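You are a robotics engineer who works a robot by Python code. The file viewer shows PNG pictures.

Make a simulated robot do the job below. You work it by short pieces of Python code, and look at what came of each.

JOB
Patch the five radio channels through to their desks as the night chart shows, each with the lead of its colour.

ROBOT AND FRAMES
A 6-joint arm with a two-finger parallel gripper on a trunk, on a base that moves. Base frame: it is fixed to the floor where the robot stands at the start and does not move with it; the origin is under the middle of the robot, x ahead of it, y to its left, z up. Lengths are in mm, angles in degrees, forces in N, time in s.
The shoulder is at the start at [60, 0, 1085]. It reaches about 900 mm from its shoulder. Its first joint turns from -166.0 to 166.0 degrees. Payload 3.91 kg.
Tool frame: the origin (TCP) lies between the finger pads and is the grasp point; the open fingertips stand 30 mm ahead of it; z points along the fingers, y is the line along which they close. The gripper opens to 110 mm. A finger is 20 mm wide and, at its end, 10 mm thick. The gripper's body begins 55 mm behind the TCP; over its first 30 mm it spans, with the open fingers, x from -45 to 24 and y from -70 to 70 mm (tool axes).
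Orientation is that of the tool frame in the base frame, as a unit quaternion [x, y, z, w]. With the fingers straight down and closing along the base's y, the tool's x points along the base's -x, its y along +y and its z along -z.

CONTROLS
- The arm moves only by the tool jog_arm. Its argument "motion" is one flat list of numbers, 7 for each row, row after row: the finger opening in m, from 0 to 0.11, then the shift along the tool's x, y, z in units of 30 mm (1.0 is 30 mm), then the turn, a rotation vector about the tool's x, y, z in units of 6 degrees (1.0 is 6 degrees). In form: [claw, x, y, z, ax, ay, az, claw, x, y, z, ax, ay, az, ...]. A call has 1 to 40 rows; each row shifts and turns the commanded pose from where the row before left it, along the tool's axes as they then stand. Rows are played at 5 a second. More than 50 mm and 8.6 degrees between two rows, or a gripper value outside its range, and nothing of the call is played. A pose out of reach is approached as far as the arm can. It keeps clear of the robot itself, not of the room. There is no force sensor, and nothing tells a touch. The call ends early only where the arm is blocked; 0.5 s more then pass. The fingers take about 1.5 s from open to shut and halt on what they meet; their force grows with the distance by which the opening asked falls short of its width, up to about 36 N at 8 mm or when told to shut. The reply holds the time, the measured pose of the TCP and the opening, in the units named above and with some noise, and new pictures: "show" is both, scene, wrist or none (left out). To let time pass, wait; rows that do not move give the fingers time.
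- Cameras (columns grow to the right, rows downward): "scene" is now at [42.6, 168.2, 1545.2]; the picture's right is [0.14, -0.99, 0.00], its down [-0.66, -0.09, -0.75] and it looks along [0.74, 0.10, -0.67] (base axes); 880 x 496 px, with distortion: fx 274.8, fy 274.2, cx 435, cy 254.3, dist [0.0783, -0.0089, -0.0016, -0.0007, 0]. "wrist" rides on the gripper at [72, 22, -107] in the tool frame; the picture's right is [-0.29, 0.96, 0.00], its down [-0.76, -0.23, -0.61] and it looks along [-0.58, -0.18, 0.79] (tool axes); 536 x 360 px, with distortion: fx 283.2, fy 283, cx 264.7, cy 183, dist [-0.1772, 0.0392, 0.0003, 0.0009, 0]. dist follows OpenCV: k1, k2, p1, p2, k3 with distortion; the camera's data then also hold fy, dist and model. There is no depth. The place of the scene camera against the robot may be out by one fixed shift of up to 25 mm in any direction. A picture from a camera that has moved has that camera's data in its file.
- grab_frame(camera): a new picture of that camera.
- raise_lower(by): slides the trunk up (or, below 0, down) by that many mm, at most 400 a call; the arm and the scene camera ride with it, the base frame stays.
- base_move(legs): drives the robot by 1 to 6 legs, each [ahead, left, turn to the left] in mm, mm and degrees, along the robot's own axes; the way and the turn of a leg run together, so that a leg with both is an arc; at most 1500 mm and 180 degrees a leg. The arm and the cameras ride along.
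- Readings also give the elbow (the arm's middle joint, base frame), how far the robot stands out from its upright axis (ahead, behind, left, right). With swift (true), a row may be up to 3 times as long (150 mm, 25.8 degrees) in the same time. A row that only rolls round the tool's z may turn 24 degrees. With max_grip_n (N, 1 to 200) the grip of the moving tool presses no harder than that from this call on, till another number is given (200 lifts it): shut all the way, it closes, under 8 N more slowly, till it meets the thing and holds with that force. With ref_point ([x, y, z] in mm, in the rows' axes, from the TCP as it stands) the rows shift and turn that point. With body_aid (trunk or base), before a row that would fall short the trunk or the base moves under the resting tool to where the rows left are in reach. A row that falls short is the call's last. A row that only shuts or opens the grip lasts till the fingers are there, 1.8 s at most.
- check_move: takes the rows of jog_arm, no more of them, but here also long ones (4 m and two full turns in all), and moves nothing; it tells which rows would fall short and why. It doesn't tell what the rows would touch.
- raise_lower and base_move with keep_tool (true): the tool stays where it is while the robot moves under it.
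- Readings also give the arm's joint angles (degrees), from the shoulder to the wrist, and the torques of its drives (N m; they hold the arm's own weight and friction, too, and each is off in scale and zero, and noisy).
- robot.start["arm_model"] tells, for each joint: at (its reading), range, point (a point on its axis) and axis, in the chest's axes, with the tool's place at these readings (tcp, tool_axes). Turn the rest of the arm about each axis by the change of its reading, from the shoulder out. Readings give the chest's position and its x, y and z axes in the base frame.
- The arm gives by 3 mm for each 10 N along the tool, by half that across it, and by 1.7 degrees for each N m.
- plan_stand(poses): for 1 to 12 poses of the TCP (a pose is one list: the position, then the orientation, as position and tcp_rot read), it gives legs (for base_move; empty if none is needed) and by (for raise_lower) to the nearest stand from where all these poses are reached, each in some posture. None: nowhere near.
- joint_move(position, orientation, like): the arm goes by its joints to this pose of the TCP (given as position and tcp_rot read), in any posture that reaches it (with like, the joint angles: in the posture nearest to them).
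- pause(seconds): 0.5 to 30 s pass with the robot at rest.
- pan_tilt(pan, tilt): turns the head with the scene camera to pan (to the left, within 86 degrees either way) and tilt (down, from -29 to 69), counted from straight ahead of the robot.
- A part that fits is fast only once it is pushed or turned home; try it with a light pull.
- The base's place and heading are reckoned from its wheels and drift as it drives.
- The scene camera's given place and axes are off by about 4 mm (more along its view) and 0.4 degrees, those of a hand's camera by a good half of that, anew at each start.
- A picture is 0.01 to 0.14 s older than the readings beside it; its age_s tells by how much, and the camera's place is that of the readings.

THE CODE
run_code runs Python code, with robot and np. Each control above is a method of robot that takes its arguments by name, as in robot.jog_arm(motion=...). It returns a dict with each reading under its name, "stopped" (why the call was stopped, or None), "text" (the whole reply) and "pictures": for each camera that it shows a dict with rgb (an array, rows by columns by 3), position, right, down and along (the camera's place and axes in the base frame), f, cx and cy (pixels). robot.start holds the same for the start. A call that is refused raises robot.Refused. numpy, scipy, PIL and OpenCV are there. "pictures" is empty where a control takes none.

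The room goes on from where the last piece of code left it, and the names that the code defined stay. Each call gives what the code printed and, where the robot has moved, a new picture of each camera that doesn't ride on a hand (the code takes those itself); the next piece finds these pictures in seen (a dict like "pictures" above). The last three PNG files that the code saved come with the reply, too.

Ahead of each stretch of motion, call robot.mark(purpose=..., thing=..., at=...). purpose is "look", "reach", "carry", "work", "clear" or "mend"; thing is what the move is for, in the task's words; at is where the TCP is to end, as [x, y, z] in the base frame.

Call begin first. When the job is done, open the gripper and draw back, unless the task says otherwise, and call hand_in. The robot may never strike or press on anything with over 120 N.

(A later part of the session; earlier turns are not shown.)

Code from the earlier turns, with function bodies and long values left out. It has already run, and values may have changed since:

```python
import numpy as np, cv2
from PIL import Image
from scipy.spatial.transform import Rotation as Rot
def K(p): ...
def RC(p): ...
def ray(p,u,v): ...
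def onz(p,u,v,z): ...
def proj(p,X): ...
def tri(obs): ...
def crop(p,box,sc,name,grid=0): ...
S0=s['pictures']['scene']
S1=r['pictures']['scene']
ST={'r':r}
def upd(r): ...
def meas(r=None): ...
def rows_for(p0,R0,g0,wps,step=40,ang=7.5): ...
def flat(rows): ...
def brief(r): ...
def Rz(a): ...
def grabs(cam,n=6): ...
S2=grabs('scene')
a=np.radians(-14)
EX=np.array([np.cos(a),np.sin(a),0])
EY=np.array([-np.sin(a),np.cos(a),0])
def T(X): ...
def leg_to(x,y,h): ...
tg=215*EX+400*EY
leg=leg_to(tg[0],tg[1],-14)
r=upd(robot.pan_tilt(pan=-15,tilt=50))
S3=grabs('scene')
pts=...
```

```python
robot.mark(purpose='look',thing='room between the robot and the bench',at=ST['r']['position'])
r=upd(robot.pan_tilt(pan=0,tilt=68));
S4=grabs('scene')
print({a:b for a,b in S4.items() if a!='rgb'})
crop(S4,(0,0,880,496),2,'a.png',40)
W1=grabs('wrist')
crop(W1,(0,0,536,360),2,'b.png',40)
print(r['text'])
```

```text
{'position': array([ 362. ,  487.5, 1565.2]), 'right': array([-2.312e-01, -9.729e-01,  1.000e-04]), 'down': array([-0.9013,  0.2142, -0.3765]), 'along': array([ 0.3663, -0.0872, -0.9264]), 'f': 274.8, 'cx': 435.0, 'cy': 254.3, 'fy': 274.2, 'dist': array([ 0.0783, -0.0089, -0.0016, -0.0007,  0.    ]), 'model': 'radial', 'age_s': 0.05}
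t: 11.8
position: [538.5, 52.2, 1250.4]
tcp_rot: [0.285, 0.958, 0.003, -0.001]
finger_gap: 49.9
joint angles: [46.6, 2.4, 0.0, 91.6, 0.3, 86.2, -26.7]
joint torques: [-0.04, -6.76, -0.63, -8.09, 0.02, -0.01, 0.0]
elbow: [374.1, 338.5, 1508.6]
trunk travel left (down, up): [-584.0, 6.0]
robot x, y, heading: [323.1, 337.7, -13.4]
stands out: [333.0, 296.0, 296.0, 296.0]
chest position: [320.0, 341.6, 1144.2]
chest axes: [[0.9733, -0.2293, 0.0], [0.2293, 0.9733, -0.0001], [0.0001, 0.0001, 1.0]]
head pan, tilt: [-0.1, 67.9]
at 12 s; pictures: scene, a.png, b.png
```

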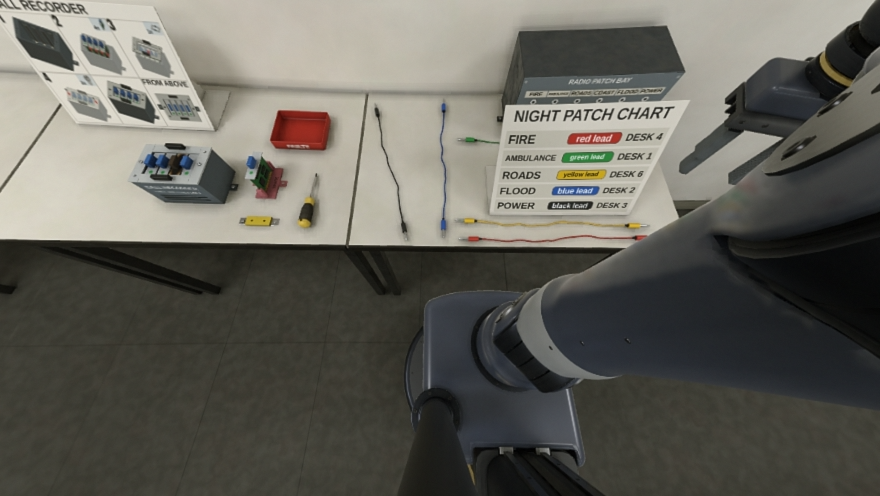

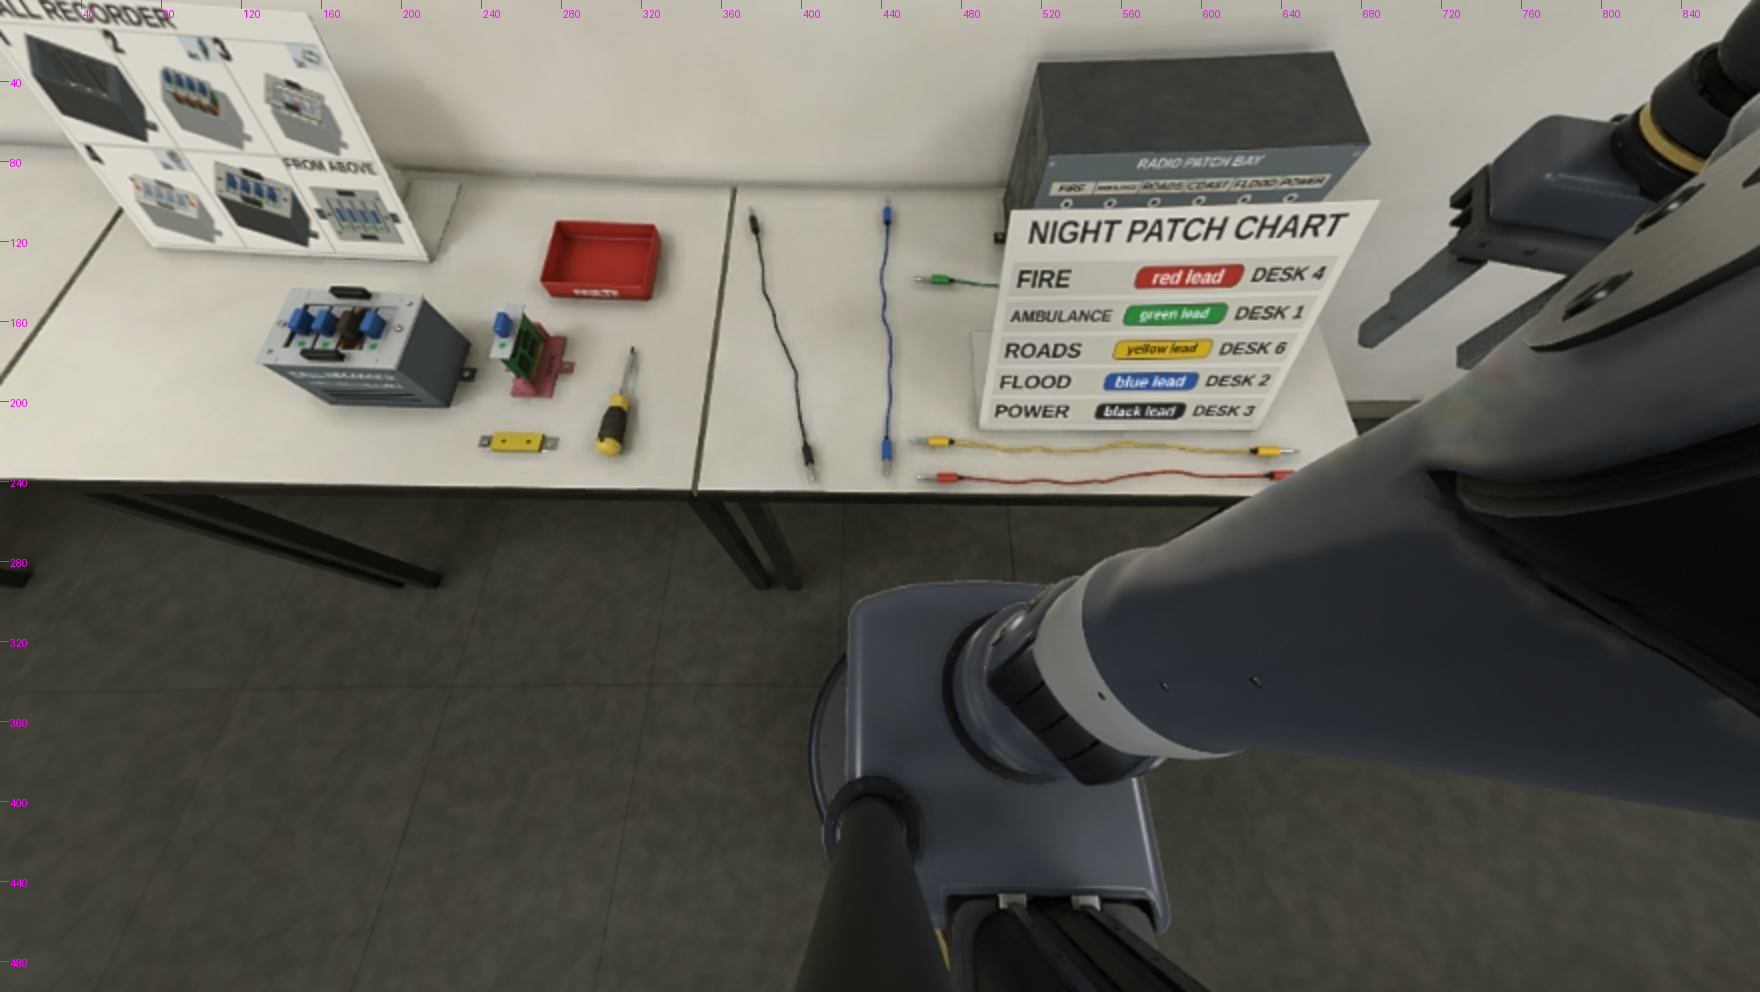

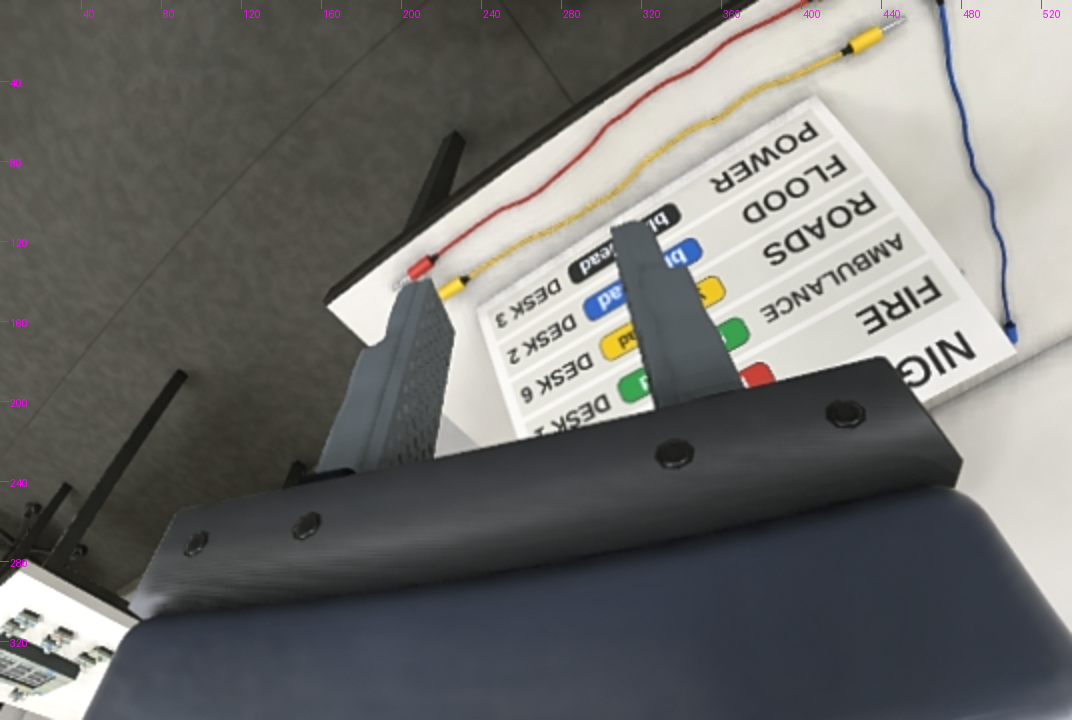

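```python
ch=np.array(ST['r']['chest position']);Rc=np.array(ST['r']['chest axes'])
for z in (900,950,980):
    print(z,[ (Rc@(onz(S4,u,v,z)-ch)).round() for u,v in [(490,290),(426,302),(424,390),(584,460),(515,450)]])
print('base',[(Rc@(onz(S4,u,v,z)-ch)).round() for u,v,z in [(404.5,372,200),(404.5,372,300),(404.5,372,100)]])
crop(W1,(180,0,536,200),4,'b.png',10)
crop(S4,(360,10,700,260),5,'a.png',10)
```

```text
900 [array([ 182.,   15., -244.]), array([ 152.,  173., -244.]), array([ -37.,  175., -244.]), array([-152., -135., -244.]), array([-139.,   -6., -244.])]
950 [array([ 169.,   25., -194.]), array([ 141.,  172., -194.]), array([ -34.,  173., -194.]), array([-140., -114., -194.]), array([-128.,    6., -194.])]
980 [array([ 161.,   32., -164.]), array([ 135.,  171., -164.]), array([ -32.,  172., -164.]), array([-133., -101., -164.]), array([-122.,   13., -164.])]
base [array([ -13.,  289., -944.]), array([ -11.,  279., -844.]), array([  -14.,   299., -1044.])]
at 12 s; pictures: b.png, a.png
```

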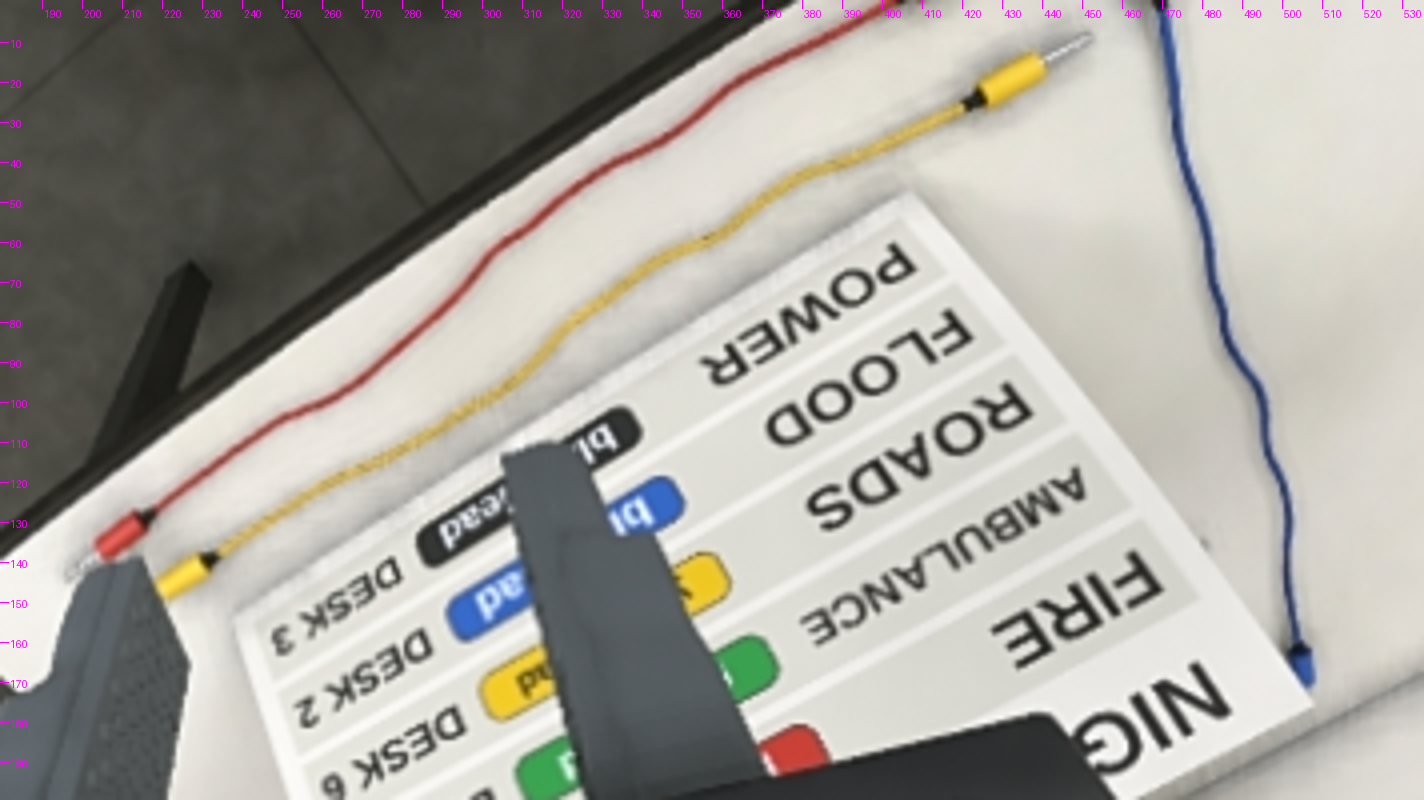

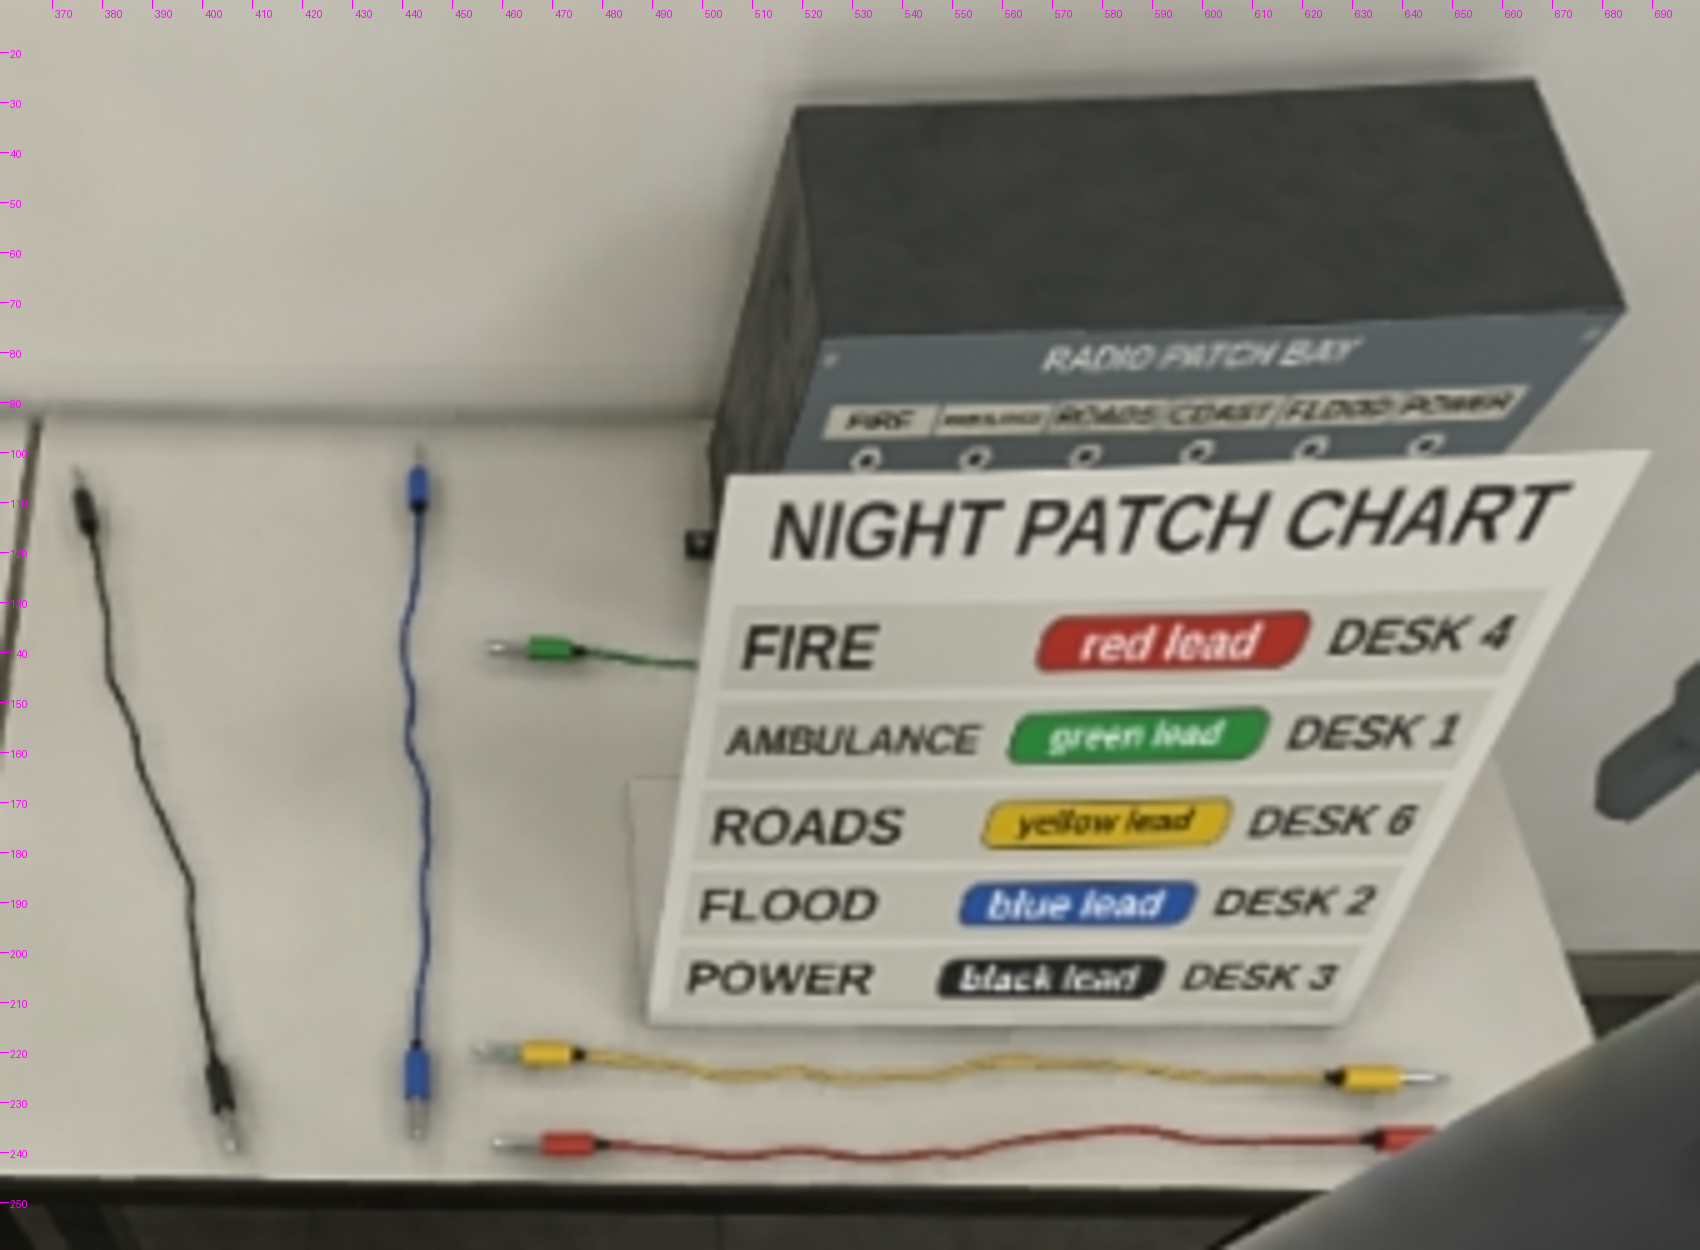

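```python
pts=dict(chartTL=[(S4,504.8,104.3),(S3,433.3,212),(W1,507.5,175.5)],chartBL=[(S4,489.3,214),(S3,445,304),(W1,406.5,46)],chartBR=[(S4,628.5,214),(S3,564,278.7),(W1,237.5,153)],
yL=[(S4,468.5,220),(S3,427,314.5),(W1,432,19)],redR=[(S3,582.3,296.3),(W1,209.5,133)],bluef=[(S4,443,106.5),(S3,382,218.5),(W1,504.5,166)],corner=[(S2,539,313),(W1,163,148)])
for n,o in pts.items():
    X,e=tri(o);print(n,X.round(),T(X),e)
for n,(u,v) in dict(edge1=(365,244.7),edge2=(620,247.5),back=(440,93),green=(469,139),foot=(485,165),blackn=(403,227),blackf=(376.5,111),bluen=(442.5,224),bluef=(443,106.5),redL=(472.5,238),yL=(468.5,220),yR=(634,224.5)).items():
    print(n,T(onz(S4,u,v,770)),T(onz(S4,u,v,785)))
```

```text
chartTL [ 911.  180. 1061.] [ 840.  395. 1061.] [array([ 0.2, -0.4]), array([-0. ,  0.7]), array([0.3, 0.8])]
chartBL [760. 217. 802.] [685. 394. 802.] [array([-0.4, -0.4]), array([0.3, 0.1]), array([-0.3, -0.3])]
chartBR [ 654. -184.  813.] [679. -20. 813.] [array([-0.5, -0.6]), array([-0.2, -0.4]), array([-1.4, -0.9])]
yL [756. 285. 800.] [665. 460. 800.] [array([-0.2, -0.5]), array([0.1, 0. ]), array([-0.6, -0.6])]
redR [ 578. -183.  811.] [605. -38. 811.] [array([-0.8, -0.5]), array([-1.2, -0.5])]
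bluef [1242.  248.  796.] [1145.  541.  796.] [array([-0.3,  0.3]), array([0.3, 0.5]), array([0.6, 1.1])]
corner [ 522. -326.  762.] [ 585. -190.  762.] [array([-1.8,  1.4]), array([-1.2,  2.7])]
edge1 [587. 785. 770.] [580. 781. 785.]
edge2 [585.  -2. 770.] [578.   9. 785.]
back [1248.  552.  770.] [1229.  552.  785.]
green [1019.  443.  770.] [1004.  445.  785.]
foot [902. 390. 770.] [889. 393. 785.]
blackn [651. 669. 770.] [643. 667. 785.]
blackf [1149.  795.  770.] [1132.  791.  785.]
bluen [664. 541. 770.] [656. 541. 785.]
bluef [1178.  540.  770.] [1160.  540.  785.]
redL [614. 445. 770.] [607. 447. 785.]
yL [679. 455. 770.] [671. 457. 785.]
yR [664. -62. 770.] [656. -50. 785.]
at 12 s; pictures: none, as the robot has not moved
```

```python
from scipy.optimize import least_squares
from PIL import ImageDraw
AM=robot.start['arm_model'];AQ=np.array(AM['at']);AP=np.array(AM['point']);AA=np.array(AM['axis'])
print(AM['tool_axes'])
def fk(q,chest,Rch):
    R=np.eye(3);t=np.zeros(3);fr=[]
    for i in range(7):
        if i!=2:
            ax=AA[i]/np.linalg.norm(AA[i]);Ri=Rot.from_rotvec(ax*np.radians(q[i]-AQ[i])).as_matrix()
            ti=AP[i]-Ri@AP[i]; t=R@ti+t; R=R@Ri
        fr.append((Rch.T@R,Rch.T@t+chest))
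    P=[fr[i][0]@AP[i]+fr[i][1] for i in range(7)]
    A=[fr[i][0]@AA[i] for i in range(7)]
    tcp=fr[6][0]@np.array(AM['tcp'])+fr[6][1];Rt=fr[6][0]@np.array(AM['tool_axes']).T
    return tcp,Rt,np.array(P),np.array(A)
def chestof(r): return np.array(r['chest position'],float),np.array(r['chest axes'],float)
r=ST['r'];tcp,Rt,P,A=fk(r['joint angles'],*chestof(r));print(tcp,r['position'],P.round(),Rot.from_matrix(Rt).as_quat(),r['tcp_rot'])
def box_edges(lo,hi):
    c=np.array([[x,y,z] for x in (lo[0],hi[0]) for y in (lo[1],hi[1]) for z in (lo[2],hi[2])],float)
    return [(c[i],c[j]) for i in range(8) for j in range(i+1,8) if (c[i]!=c[j]).sum()==1]
def circ(c,ax,rad,n=24):
    ax=np.array(ax,float)/np.linalg.norm(ax);e1=np.cross(ax,[.3,.5,.81]);e1/=np.linalg.norm(e1);e2=np.cross(ax,e1)
    p_=[np.array(c)+rad*(np.cos(t)*e1+np.sin(t)*e2) for t in np.linspace(0,2*np.pi,n+1)]
    return list(zip(p_[:-1],p_[1:]))
def overlay(p,box,sc,name,segs,grid=0,pts=()):
    crop(p,box,sc,name,grid);im=Image.open(name);d=ImageDraw.Draw(im)
    for col,ss in segs:
        for a_,b_ in ss:
            uv=proj(p,np.linspace(a_,b_,6));uv=(uv-box[:2]+.5)*sc
            d.line([tuple(x) for x in uv],fill=col)
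    for col,X in pts:
        uv=(proj(p,X)[0]-box[:2]+.5)*sc;d.ellipse([uv[0]-3,uv[1]-3,uv[0]+3,uv[1]+3],outline=col)
    im.save(name)
def armsegs(r):
    p0,R0=meas(r);tcp,Rt,P,A=fk(r['joint angles'],*chestof(r));g=r['finger_gap']/2
    tf=lambda ss:[(p0+R0.apply(a_),p0+R0.apply(b_)) for a_,b_ in ss]
    return [('lime',tf(box_edges((-45,-70,-85),(24,70,-55))+box_edges((-10,g,-55),(10,g+10,30))+box_edges((-10,-g-10,-55),(10,-g,30)))),
      ('red',tf(sum([circ((0,0,-z),(0,0,1),40) for z in (120,160)],[])+box_edges((67,17,-112),(77,27,-102)))),
      ('cyan',circ(P[5]+40*A[5],A[5],40)+circ(P[5]-40*A[5],A[5],40)+sum([circ(P[5]-k*A[4],A[4],40) for k in (100,200)],[]))]
overlay(S0,(420,110,760,350),4,'a.png',armsegs(robot.start))
overlay(S4,(660,0,880,200),6,'b.png',armsegs(r))
overlay(S3,(560,30,820,280),5,'c.png',armsegs(r))
```

```text
[[-1.0, -0.0001, -0.0003], [-0.0001, 1.0, 0.0005], [0.0003, 0.0005, -1.0]]
[ 538.54722758   53.02020052 1250.83351212] [538.5, 52.2, 1250.4] [[ 378.  327.  979.]
 [ 378.  327. 1144.]
 [ 380.  323. 1253.]
 [ 371.  340. 1509.]
 [ 423.  249. 1472.]
 [ 538.   52. 1456.]
 [ 538.   52. 1386.]] [2.85452016e-01 9.58386796e-01 3.40303730e-03 5.62198528e-04] [0.285, 0.958, 0.003, -0.001]
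at 12 s; pictures: a.png, b.png, c.png
```

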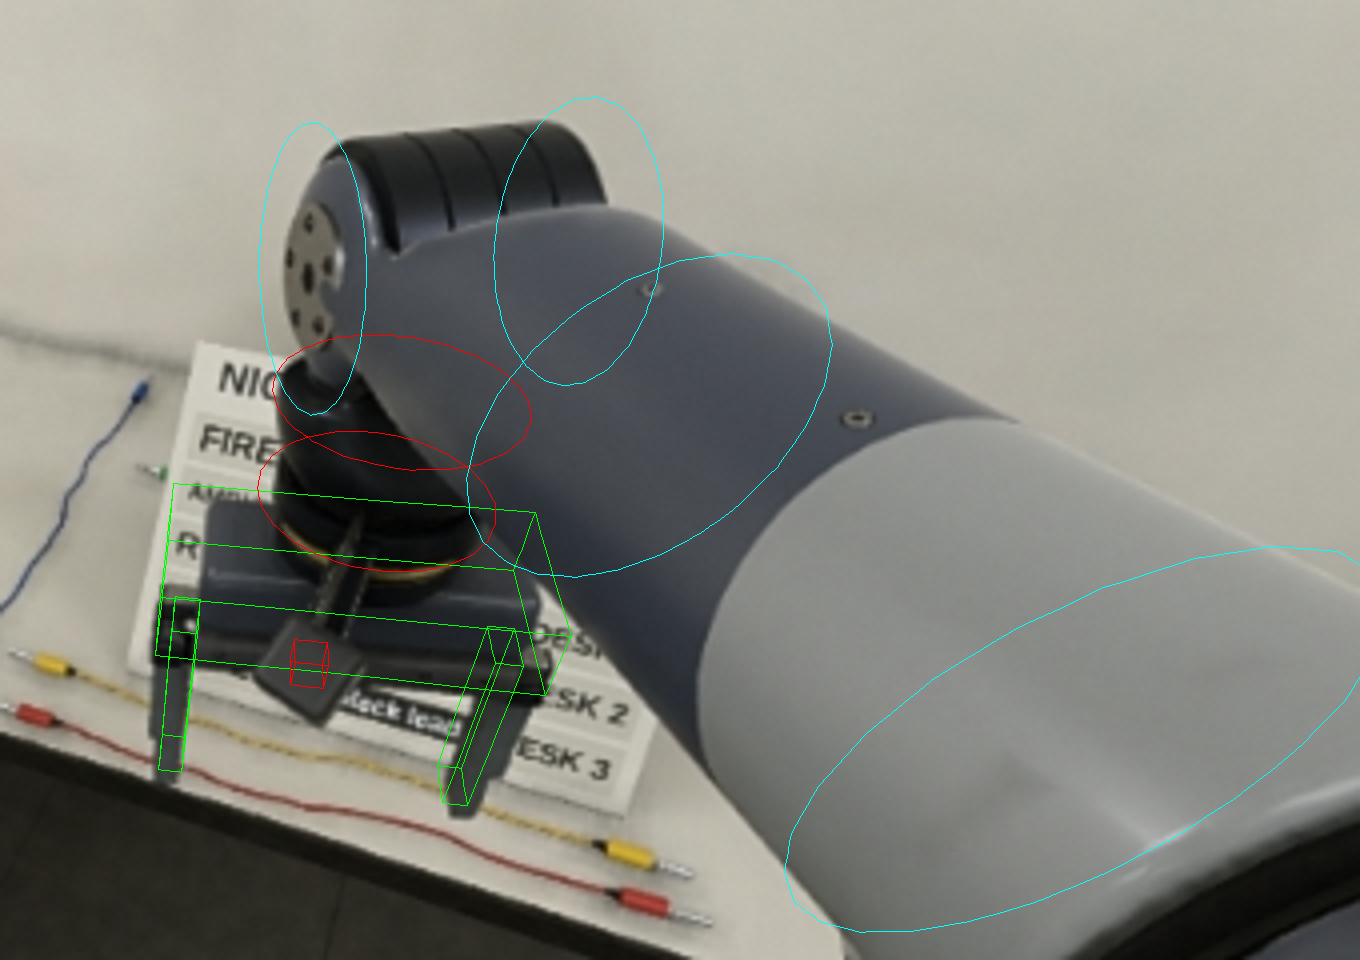

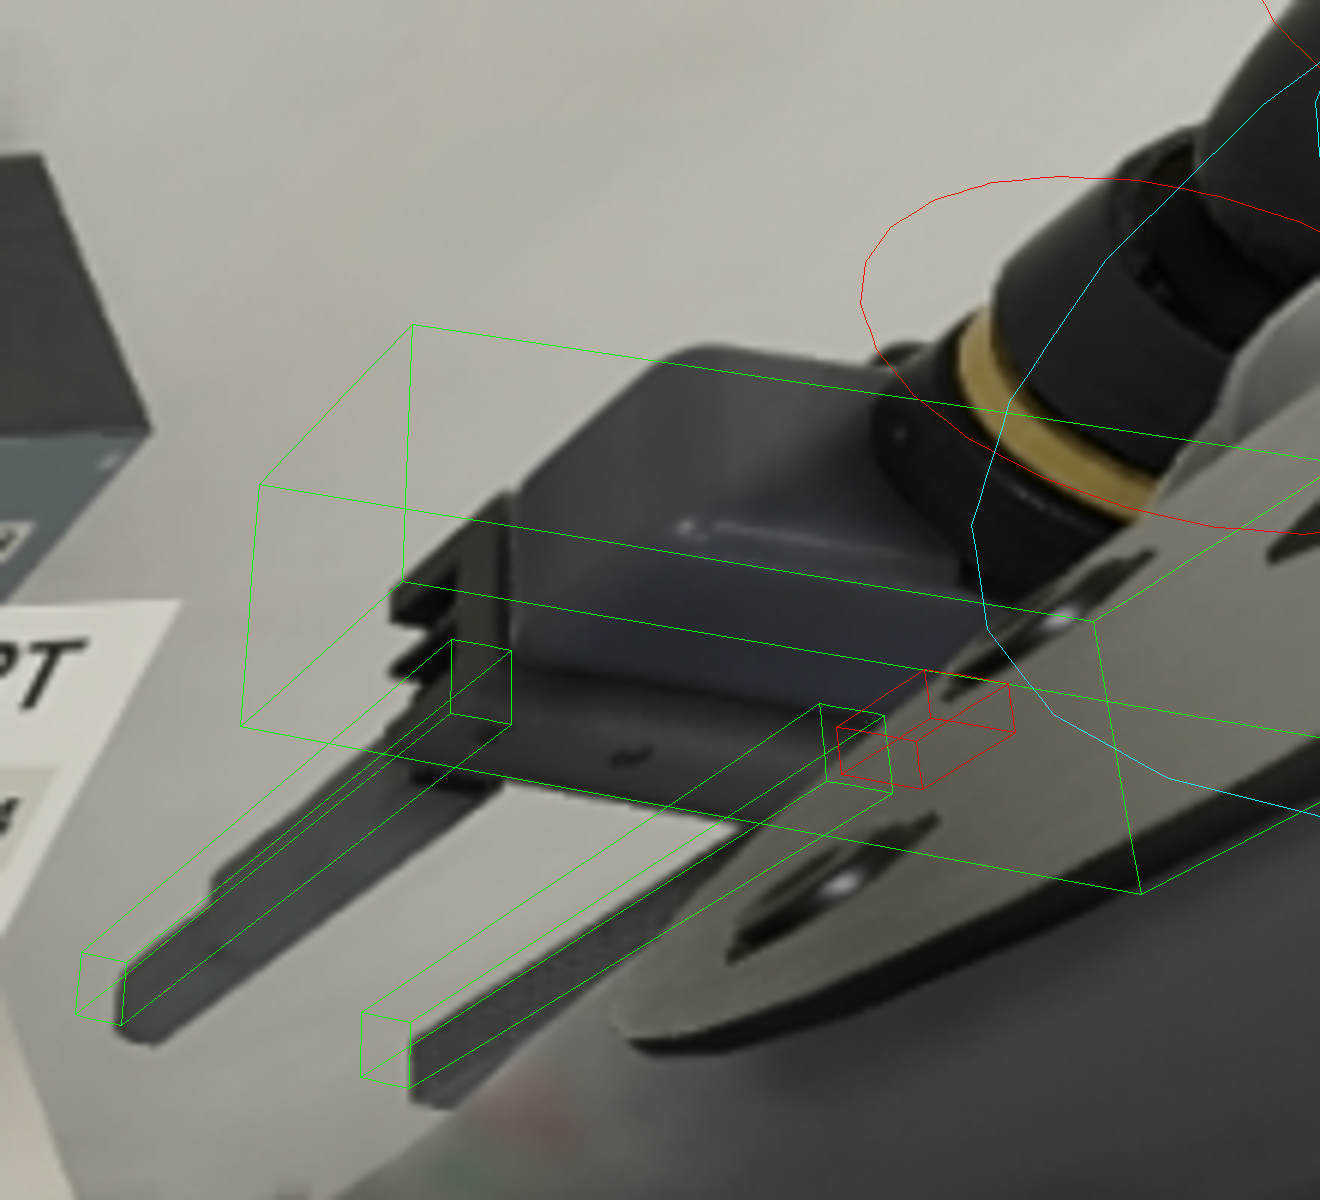

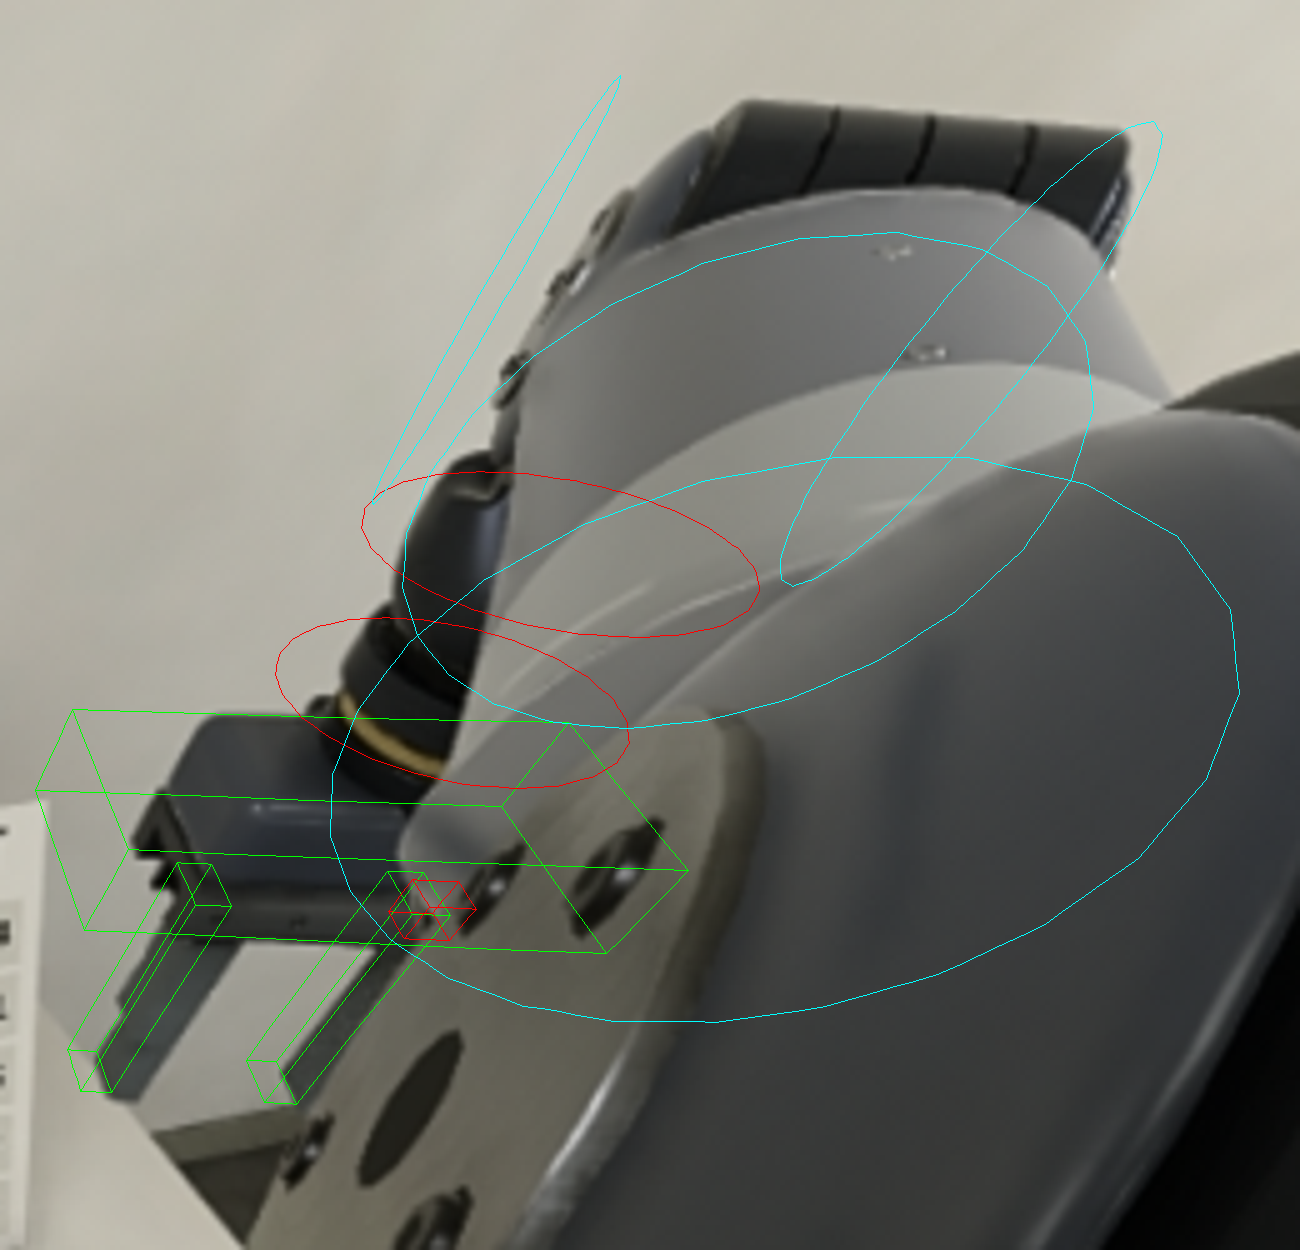

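```python
def onu(p,u,v,U):
    o,d=ray(p,u,v); return o+d*(U-o@EX)/(d@EX)
for U in (1005,1020):
    print([T(onu(S4,u,v,U)) for u,v in [(533,101.5),(554.5,101),(576.5,100.5),(599,100),(621.5,99),(644.5,98.5),(523.5,77),(685,71)]],T(onu(S2,497,216,U)),T(onu(S2,500,200,U)),T(onu(S2,499,234,U)))
LO=np.array([x[0] for x in AM['range']]);HI=np.array([x[1] for x in AM['range']]);IX=[0,1,3,4,5,6]
def ik(p,R,chest,Rch,q0):
    q0=np.array(q0,float);Rm=R.as_matrix()
    def f(x):
        q=q0.copy();q[IX]=x;t,Rt,_,_=fk(q,chest,Rch)
        return np.r_[t-p,200*Rot.from_matrix(Rt@Rm.T).as_rotvec()]
    s_=least_squares(f,np.clip(q0[IX],LO[IX]+.01,HI[IX]-.01),bounds=(LO[IX],HI[IX]),xtol=1e-6,ftol=1e-8)
    q=q0.copy();q[IX]=s_.x;return q,np.linalg.norm(s_.fun)
def W(u,v,z): return u*EX+v*EY+np.array([0,0,z])
def Rtool(dirv,th):
    # plug tip direction dirv (horizontal), hand leaning back by th
    d=np.array(dirv,float);d/=np.linalg.norm(d);y=np.cross([0,0,1.],d);y/=np.linalg.norm(y);dn=np.cross(y,d)
    t=np.radians(th);z=np.cos(t)*dn+np.sin(t)*d;x=np.cross(y,z)
    return Rot.from_matrix(np.array([x,y,z]).T)
def grid_box(lo,hi,n=(3,5,3)):
    return np.array([[x,y,z] for x in np.linspace(lo[0],hi[0],n[0]) for y in np.linspace(lo[1],hi[1],n[1]) for z in np.linspace(lo[2],hi[2],n[2])])
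def parts(q,chest,Rch,gap):
    t,Rt,P,A=fk(q,chest,Rch);g=gap/2;tf=lambda X:np.asarray(X)@Rt.T+t
    w=max(55,g+16)
    return dict(fing=(tf(np.r_[grid_box((-10,g,-10),(10,g+10,30),(2,2,3)),grid_box((-10,-g-10,-10),(10,-g,30),(2,2,3)),grid_box((-13,-g-15,-55),(13,g+15,-10),(2,2,3))]),0),
      body=(tf(np.r_[grid_box((-24,-w,-100),(24,w,-55)),grid_box((-45,-w,-100),(24,w,-55))]),0),
      cam=(tf([[80,24,-116]]),24),
      flange=(tf([[0,0,-z] for z in range(110,206,12)]),37),
      wrist=(np.array([P[5]+k*A[5] for k in (-15,0,15)]),38),
      fore=(np.array([P[5]-k*A[4] for k in range(10,330,10)]),44))
OB=dict(ZT=795,bay=(np.array([1008,-112,700]),np.array([1200,320,1012.])),cb=np.array([682,797.]),ct=np.array([842,1063.]),cv=(-35,397))
def dists(X):
    Q=np.c_[X@EX,X@EY,X[:,2]]
    lo,hi=OB['bay'];e=np.maximum(lo-Q,Q-hi);db=np.linalg.norm(np.maximum(e,0),axis=1)+np.minimum(e.max(1),0)
    a_,b_=OB['cb'],OB['ct'];Y=Q[:,[0,2]];s_=np.clip((Y-a_)@(b_-a_)/((b_-a_)@(b_-a_)),0,1)
    d2=np.linalg.norm(Y-a_-s_[:,None]*(b_-a_),axis=1);dv=np.maximum(np.maximum(OB['cv'][0]-Q[:,1],Q[:,1]-OB['cv'][1]),0)
    return dict(bay=db,chart=np.hypot(d2,dv)-3)
def clear(q,chest,Rch,gap,lim=60):
    out={}
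    for n,(X,rad) in parts(q,chest,Rch,gap).items():
        for o,d in dists(X).items():
            if d.min()-rad<lim: out[n+'-'+o]=int(round(d.min()-rad))
    return out
Rch=Rz(-14).as_matrix().T
for bu,bv in ((300,150),(360,150),(360,250)):
  chest=W(bu,bv,1148)
  for th in (15,20,25):
    for v in (270,-70):
      for back in (20,60):
        R=Rtool(EX,th);G=W(1008-back,v,860);p=G-R.apply([0,0,20])
        q,e=ik(p,R,chest,Rch,[0,40,0,60,0,60,0]);print(bu,bv,th,v,back,q.round(),round(e,1),clear(q,chest,Rch,30,40))
```

```text
[array([1005.,  266.,  931.]), array([1005.,  201.,  931.]), array([1005.,  135.,  931.]), array([1005.,   68.,  931.]), array([1005.,    4.,  931.]), array([1005.,  -63.,  930.]), array([1005.,  318., 1007.]), array([1005., -111., 1008.])] [1005.  -94.  878.] [1005.  -94.  955.] [1005. -118.  781.]
[array([1020.,  260.,  919.]), array([1020.,  194.,  919.]), array([1020.,  127.,  919.]), array([1020.,   59.,  918.]), array([1020.,   -7.,  919.]), array([1020.,  -75.,  918.]), array([1020.,  314.,  996.]), array([1020., -124.,  997.])] [1020.  -97.  867.] [1020.  -97.  946.] [1020. -121.  770.]
300 150 15 270 20 [-12.  70.   0.  57.  -5.  39.  15.] 0.0 {'fing-bay': 8, 'body-bay': -4, 'flange-bay': 17, 'fore-chart': 18}
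300 150 15 270 60 [-13.  65.   0.  68.  -6.  33.  18.] 0.0 {'body-bay': 36, 'cam-chart': 15, 'flange-chart': 11, 'wrist-chart': 4, 'fore-chart': -3}
300 150 15 -70 20 [ 21.  74.   0.  48.   8.  44. -26.] 0.0 {'fing-bay': 8, 'body-bay': -4, 'flange-bay': 17, 'fore-chart': 15}
300 150 15 -70 60 [ 22.  69.   0.  60.   9.  38. -29.] 0.0 {'body-bay': 36, 'cam-chart': 16, 'flange-chart': 22, 'wrist-chart': 20, 'fore-chart': 2}
300 150 20 270 20 [-12.  68.   0.  62.  -8.  31.  19.] 0.0 {'fing-bay': 7, 'body-bay': 3, 'flange-bay': 27, 'flange-chart': 33, 'wrist-chart': 24, 'fore-chart': 5}
300 150 20 270 60 [-13.  64.   0.  72. -11.  25.  22.] 0.0 {'cam-chart': 12, 'flange-chart': -7, 'wrist-chart': -16, 'fore-chart': -20}
300 150 20 -70 20 [ 22.  72.   0.  54.  12.  37. -30.] 0.0 {'fing-bay': 7, 'body-bay': 3, 'flange-bay': 27, 'wrist-chart': 37, 'fore-chart': 5}
300 150 20 -70 60 [ 23.  67.   0.  64.  15.  31. -35.] 0.0 {'cam-chart': 14, 'flange-chart': 8, 'wrist-chart': 4, 'fore-chart': -8}
300 150 25 270 20 [-13.  67.   0.  66. -14.  23.  25.] 0.0 {'fing-bay': 7, 'body-bay': 11, 'flange-bay': 38, 'flange-chart': 16, 'wrist-chart': 4, 'fore-chart': -11}
300 150 25 270 60 [-14.  63.   0.  76. -20.  17.  32.] 0.0 {'cam-chart': 11, 'flange-chart': -22, 'wrist-chart': -37, 'fore-chart': -37}
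300 150 25 -70 20 [ 22.  71.   0.  58.  19.  29. -37.] 0.0 {'fing-bay': 7, 'body-bay': 11, 'flange-bay': 38, 'flange-chart': 26, 'wrist-chart': 21, 'fore-chart': -6}
300 150 25 -70 60 [ 24.  66.   0.  68.  25.  24. -45.] 0.0 {'cam-chart': 13, 'flange-chart': -1, 'wrist-chart': -9, 'fore-chart': -14}
360 150 15 270 20 [-13.  63.   0.  73.  -7.  30.  19.] 0.0 {'fing-bay': 8, 'body-bay': -4, 'flange-bay': 17, 'fore-chart': 27}
360 150 15 270 60 [-14.  60.   0.  82.  -9.  24.  22.] 0.0 {'body-bay': 36, 'cam-chart': 15, 'flange-chart': 11, 'wrist-chart': 3, 'fore-chart': 0}
360 150 15 -70 20 [ 23.  66.   0.  65.  10.  35. -31.] 0.0 {'fing-bay': 8, 'body-bay': -4, 'flange-bay': 17, 'fore-chart': 26}
360 150 15 -70 60 [ 25.  63.   0.  74.  12.  30. -35.] 0.0 {'body-bay': 36, 'cam-chart': 16, 'flange-chart': 22, 'wrist-chart': 20, 'fore-chart': 6}
360 150 20 270 20 [-14.  62.   0.  77. -13.  22.  25.] 0.0 {'fing-bay': 7, 'body-bay': 3, 'flange-bay': 27, 'flange-chart': 33, 'wrist-chart': 22, 'fore-chart': 11}
360 150 20 270 60 [-15.  59.   0.  86. -18.  17.  31.] 0.0 {'cam-chart': 12, 'flange-chart': -7, 'wrist-chart': -18, 'fore-chart': -18}
360 150 20 -70 20 [ 24.  65.   0.  69.  17.  28. -38.] 0.0 {'fing-bay': 7, 'body-bay': 3, 'flange-bay': 27, 'wrist-chart': 36, 'fore-chart': 13}
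360 150 20 -70 60 [ 26.  62.   0.  78.  22.  24. -45.] 0.0 {'cam-chart': 14, 'flange-chart': 8, 'wrist-chart': 5, 'fore-chart': -6}
360 150 25 270 20 [-14.  62.   0.  81. -24.  15.  37.] 0.0 {'fing-bay': 7, 'body-bay': 11, 'flange-bay': 38, 'flange-chart': 16, 'wrist-chart': 2, 'fore-chart': -6}
360 150 25 270 60 [-16.  59.   0.  89. -39.  10.  52.] 0.0 {'cam-chart': 11, 'flange-chart': -22, 'wrist-chart': -39, 'fore-chart': -36}
360 150 25 -70 20 [ 25.  65.   0.  73.  28.  22. -49.] 0.0 {'fing-bay': 7, 'body-bay': 11, 'flange-bay': 38, 'flange-chart': 26, 'wrist-chart': 19, 'fore-chart': 0}
360 150 25 -70 60 [ 27.  61.   0.  81.  37.  18. -60.] 0.0 {'cam-chart': 13, 'flange-chart': -1, 'wrist-chart': -5, 'fore-chart': -13}
360 250 15 270 20 [-2. 62.  0. 76. -1. 27.  3.] 0.0 {'fing-bay': 8, 'body-bay': -4, 'flange-bay': 17, 'fore-chart': 28}
360 250 15 270 60 [-3. 58.  0. 85. -2. 22.  4.] 0.0 {'body-bay': 36, 'cam-chart': 15, 'flange-chart': 11, 'wrist-chart': 8, 'fore-chart': 0}
360 250 15 -70 20 [ 32.  72.   0.  51.  11.  44. -39.] 0.0 {'fing-bay': 8, 'body-bay': -4, 'flange-bay': 17, 'fore-chart': 18}
360 250 15 -70 60 [ 34.  68.   0.  61.  13.  39. -44.] 0.0 {'body-bay': 36, 'cam-chart': 16, 'flange-chart': 22, 'wrist-chart': 19, 'fore-chart': 2}
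360 250 20 270 20 [-2. 61.  0. 80. -3. 19.  5.] 0.0 {'fing-bay': 7, 'body-bay': 3, 'flange-bay': 27, 'flange-chart': 33, 'wrist-chart': 27, 'fore-chart': 12}
360 250 20 270 60 [-3. 58.  0. 89. -4. 14.  6.] 0.0 {'cam-chart': 12, 'flange-chart': -7, 'wrist-chart': -12, 'fore-chart': -18}
360 250 20 -70 20 [ 33.  71.   0.  56.  18.  38. -46.] 0.0 {'fing-bay': 7, 'body-bay': 3, 'flange-bay': 27, 'wrist-chart': 34, 'fore-chart': 6}
360 250 20 -70 60 [ 35.  67.   0.  65.  21.  33. -51.] 0.0 {'cam-chart': 14, 'flange-chart': 8, 'wrist-chart': 5, 'fore-chart': -9}
360 250 25 270 20 [-2. 60.  0. 84. -6. 11.  8.] 0.0 {'fing-bay': 7, 'body-bay': 11, 'flange-bay': 38, 'flange-chart': 16, 'wrist-chart': 8, 'fore-chart': -5}
360 250 25 270 60 [ -3.  57.   0.  92. -13.   5.  15.] 0.0 {'cam-chart': 11, 'flange-chart': -22, 'wrist-chart': -34, 'fore-chart': -36}
360 250 25 -70 20 [ 34.  70.   0.  60.  26.  32. -54.] 0.0 {'fing-bay': 7, 'body-bay': 11, 'flange-bay': 38, 'flange-chart': 26, 'wrist-chart': 18, 'fore-chart': -7}
360 250 25 -70 60 [ 36.  66.   0.  69.  32.  28. -62.] 0.0 {'cam-chart': 13, 'flange-chart': -1, 'wrist-chart': -4, 'fore-chart': -17}
at 12 s; pictures: none, as the robot has not moved
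```

```python
def ortho(p,ur,vr,z,name,sc=1.0,segs=()):
    us=np.arange(ur[1],ur[0],-1/sc);vs=np.arange(vr[1],vr[0],-1/sc)
    V,U=np.meshgrid(vs,us);X=U[...,None]*EX+V[...,None]*EY+np.array([0,0,z])
    uv=proj(p,X.reshape(-1,3)).reshape(*U.shape,2).astype(np.float32)
    im=Image.fromarray(cv2.remap(p['rgb'],uv[...,0],uv[...,1],cv2.INTER_CUBIC));d=ImageDraw.Draw(im)
    st=100 if sc<2.5 else 20
    for u in range((ur[0]//st+1)*st,ur[1],st):
        y=(ur[1]-u)*sc;d.line([0,y,12,y],fill='magenta');d.text((14,y-5),str(u),fill='magenta')
    for v in range((vr[0]//st+1)*st,vr[1],st):
        x=(vr[1]-v)*sc;d.line([x,0,x,12],fill='magenta');d.text((x+2,12),str(v),fill='magenta')
    for col,pl in segs: d.line([((vr[1]-v)*sc,(ur[1]-u)*sc) for u,v in pl],fill=col)
    im.save(name)
ortho(S4,(500,1280),(-250,1250),785,'a.png',1.1,[('red',[(530,770),(962,770),(962,970),(530,970),(530,770)])])
def RM(dirv,th=40,roll=0):
    d=np.array(dirv,float);d/=np.linalg.norm(d)
    return Rot.from_rotvec(d*np.radians(roll))*Rtool(d,th)*Rz(180)
def ikall(p,R,chest,Rch):
    out=[]
    for a4 in (-120,-40,40,120):
      for a5 in (-50,50):
        for a6 in (-110,0,110):
            q,e=ik(p,R,chest,Rch,[0,45,0,80,a4,a5,a6])
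            if e<1 and not any(np.abs(q-o).max()<2 for o in out): out.append(q)
    return out
def dirT(a): return Rz(a).apply(EX)
for bu,bv in ((330,400),):
  chest=W(bu,bv,1148)
  for n,(G,a) in dict(L1=((950,266,850),0),L6=((990,-65,850),0),U1=((950,266,930),0),U6=((990,-65,930),0),yL=((665,460,803),90),yR=((650,-50,803),-90),blue=((650,540,803),180),black=((645,667,803),194),green=((995,445,803),70),bluefar=((1150,540,803),0)).items():
    R=RM(dirT(a));p=W(*G)-R.apply([0,0,30])
    print(bu,bv,n,[q[IX].round().astype(int).tolist() for q in ikall(p,R,chest,Rch)])
```

```text
330 400 L1 [[18, 62, 91, -44, -17, -151], [18, 62, 91, 136, 17, 28]]
330 400 L6 [[46, 85, 32, -136, -42, -74], [46, 85, 32, 44, 42, 106]]
330 400 U1 [[18, 51, 94, -73, -12, -122], [18, 51, 94, 107, 12, 58]]
330 400 U6 [[46, 76, 36, -140, -45, -69], [46, 76, 36, 40, 45, 111]]
330 400 yL [[18, 67, 114, 72, 40, -1]]
330 400 yR [[49, 68, 95, -119, 29, -23], [49, 68, 95, 61, -29, 157]]
330 400 blue [[-19, 70, 87, 14, 62, 8]]
330 400 black [[-37, 74, 72, 15, 72, 13]]
330 400 green [[10, 79, 57, -125, -51, -119], [10, 79, 57, 55, 51, 61]]
330 400 bluefar [[-13, 87, 36, -27, 19, -145], [-13, 87, 36, 153, -19, 35]]
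at 12 s; pictures: a.png
```

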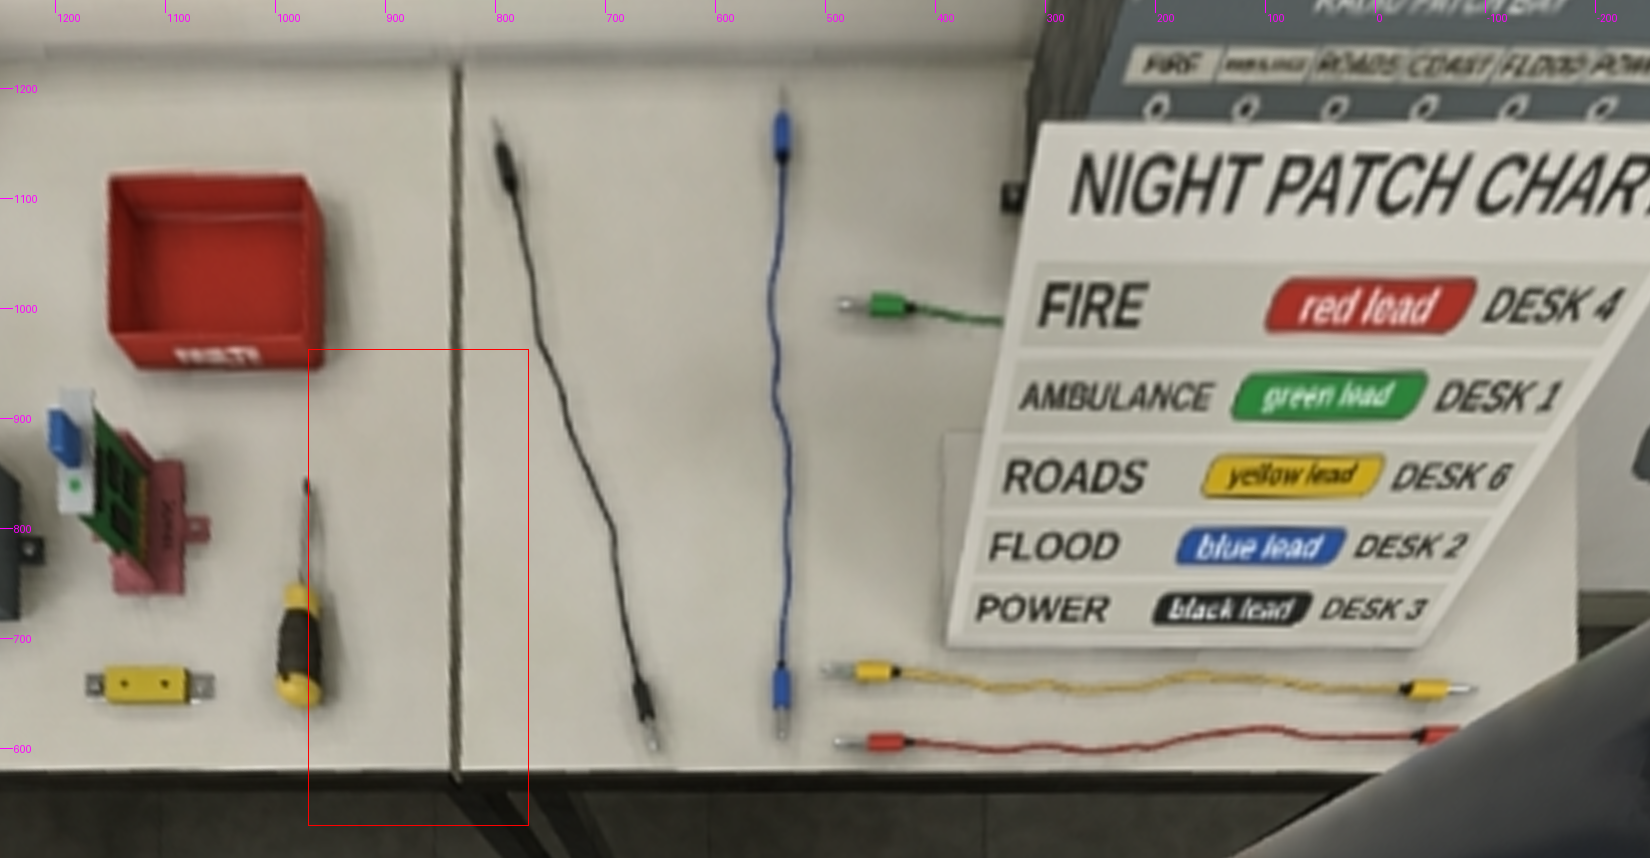

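```python
RS={'S3':ST['r'],'S4':ST['r'],'W1':ST['r']}
tg=W(350,392,0);leg=leg_to(tg[0],tg[1],-13.4);print(leg)
robot.mark(purpose='reach',thing='night chart',at=[float(x) for x in np.array(ST['r']['position'])+[tg[0]-323,tg[1]-338,0]])
r=upd(robot.base_move(legs=[leg]));brief(r)
r=upd(robot.pan_tilt(pan=-5,tilt=58));R5=r
S5=grabs('scene');W5=grabs('wrist')
print(T(np.array(r['chest position'])),T(np.array(r['position'])))
crop(S5,(340,40,720,350),4,'a.png',10)
crop(W5,(0,0,536,360),3,'b.png',20)
```

```text
[118.0431294120185, -15.070779739680756, 0.0]
t 13.3 pos [654.2, 11.1, 1250.9] q [0.285, 0.959, 0.003, 0.0] gap 49.9 stopped None 
 J [46.6, 2.4, 0.0, 91.6, 0.3, 86.2, -26.7] T [-0.14, -6.55, -0.62, -8.28, 0.02, 0.02, 0.0] base [431.0, 299.6, -12.9] chest [434.3, 298.8, 1143.5]
[ 349.  395. 1144.] [ 632.  169. 1251.]
at 14 s; pictures: scene, a.png, b.png
```

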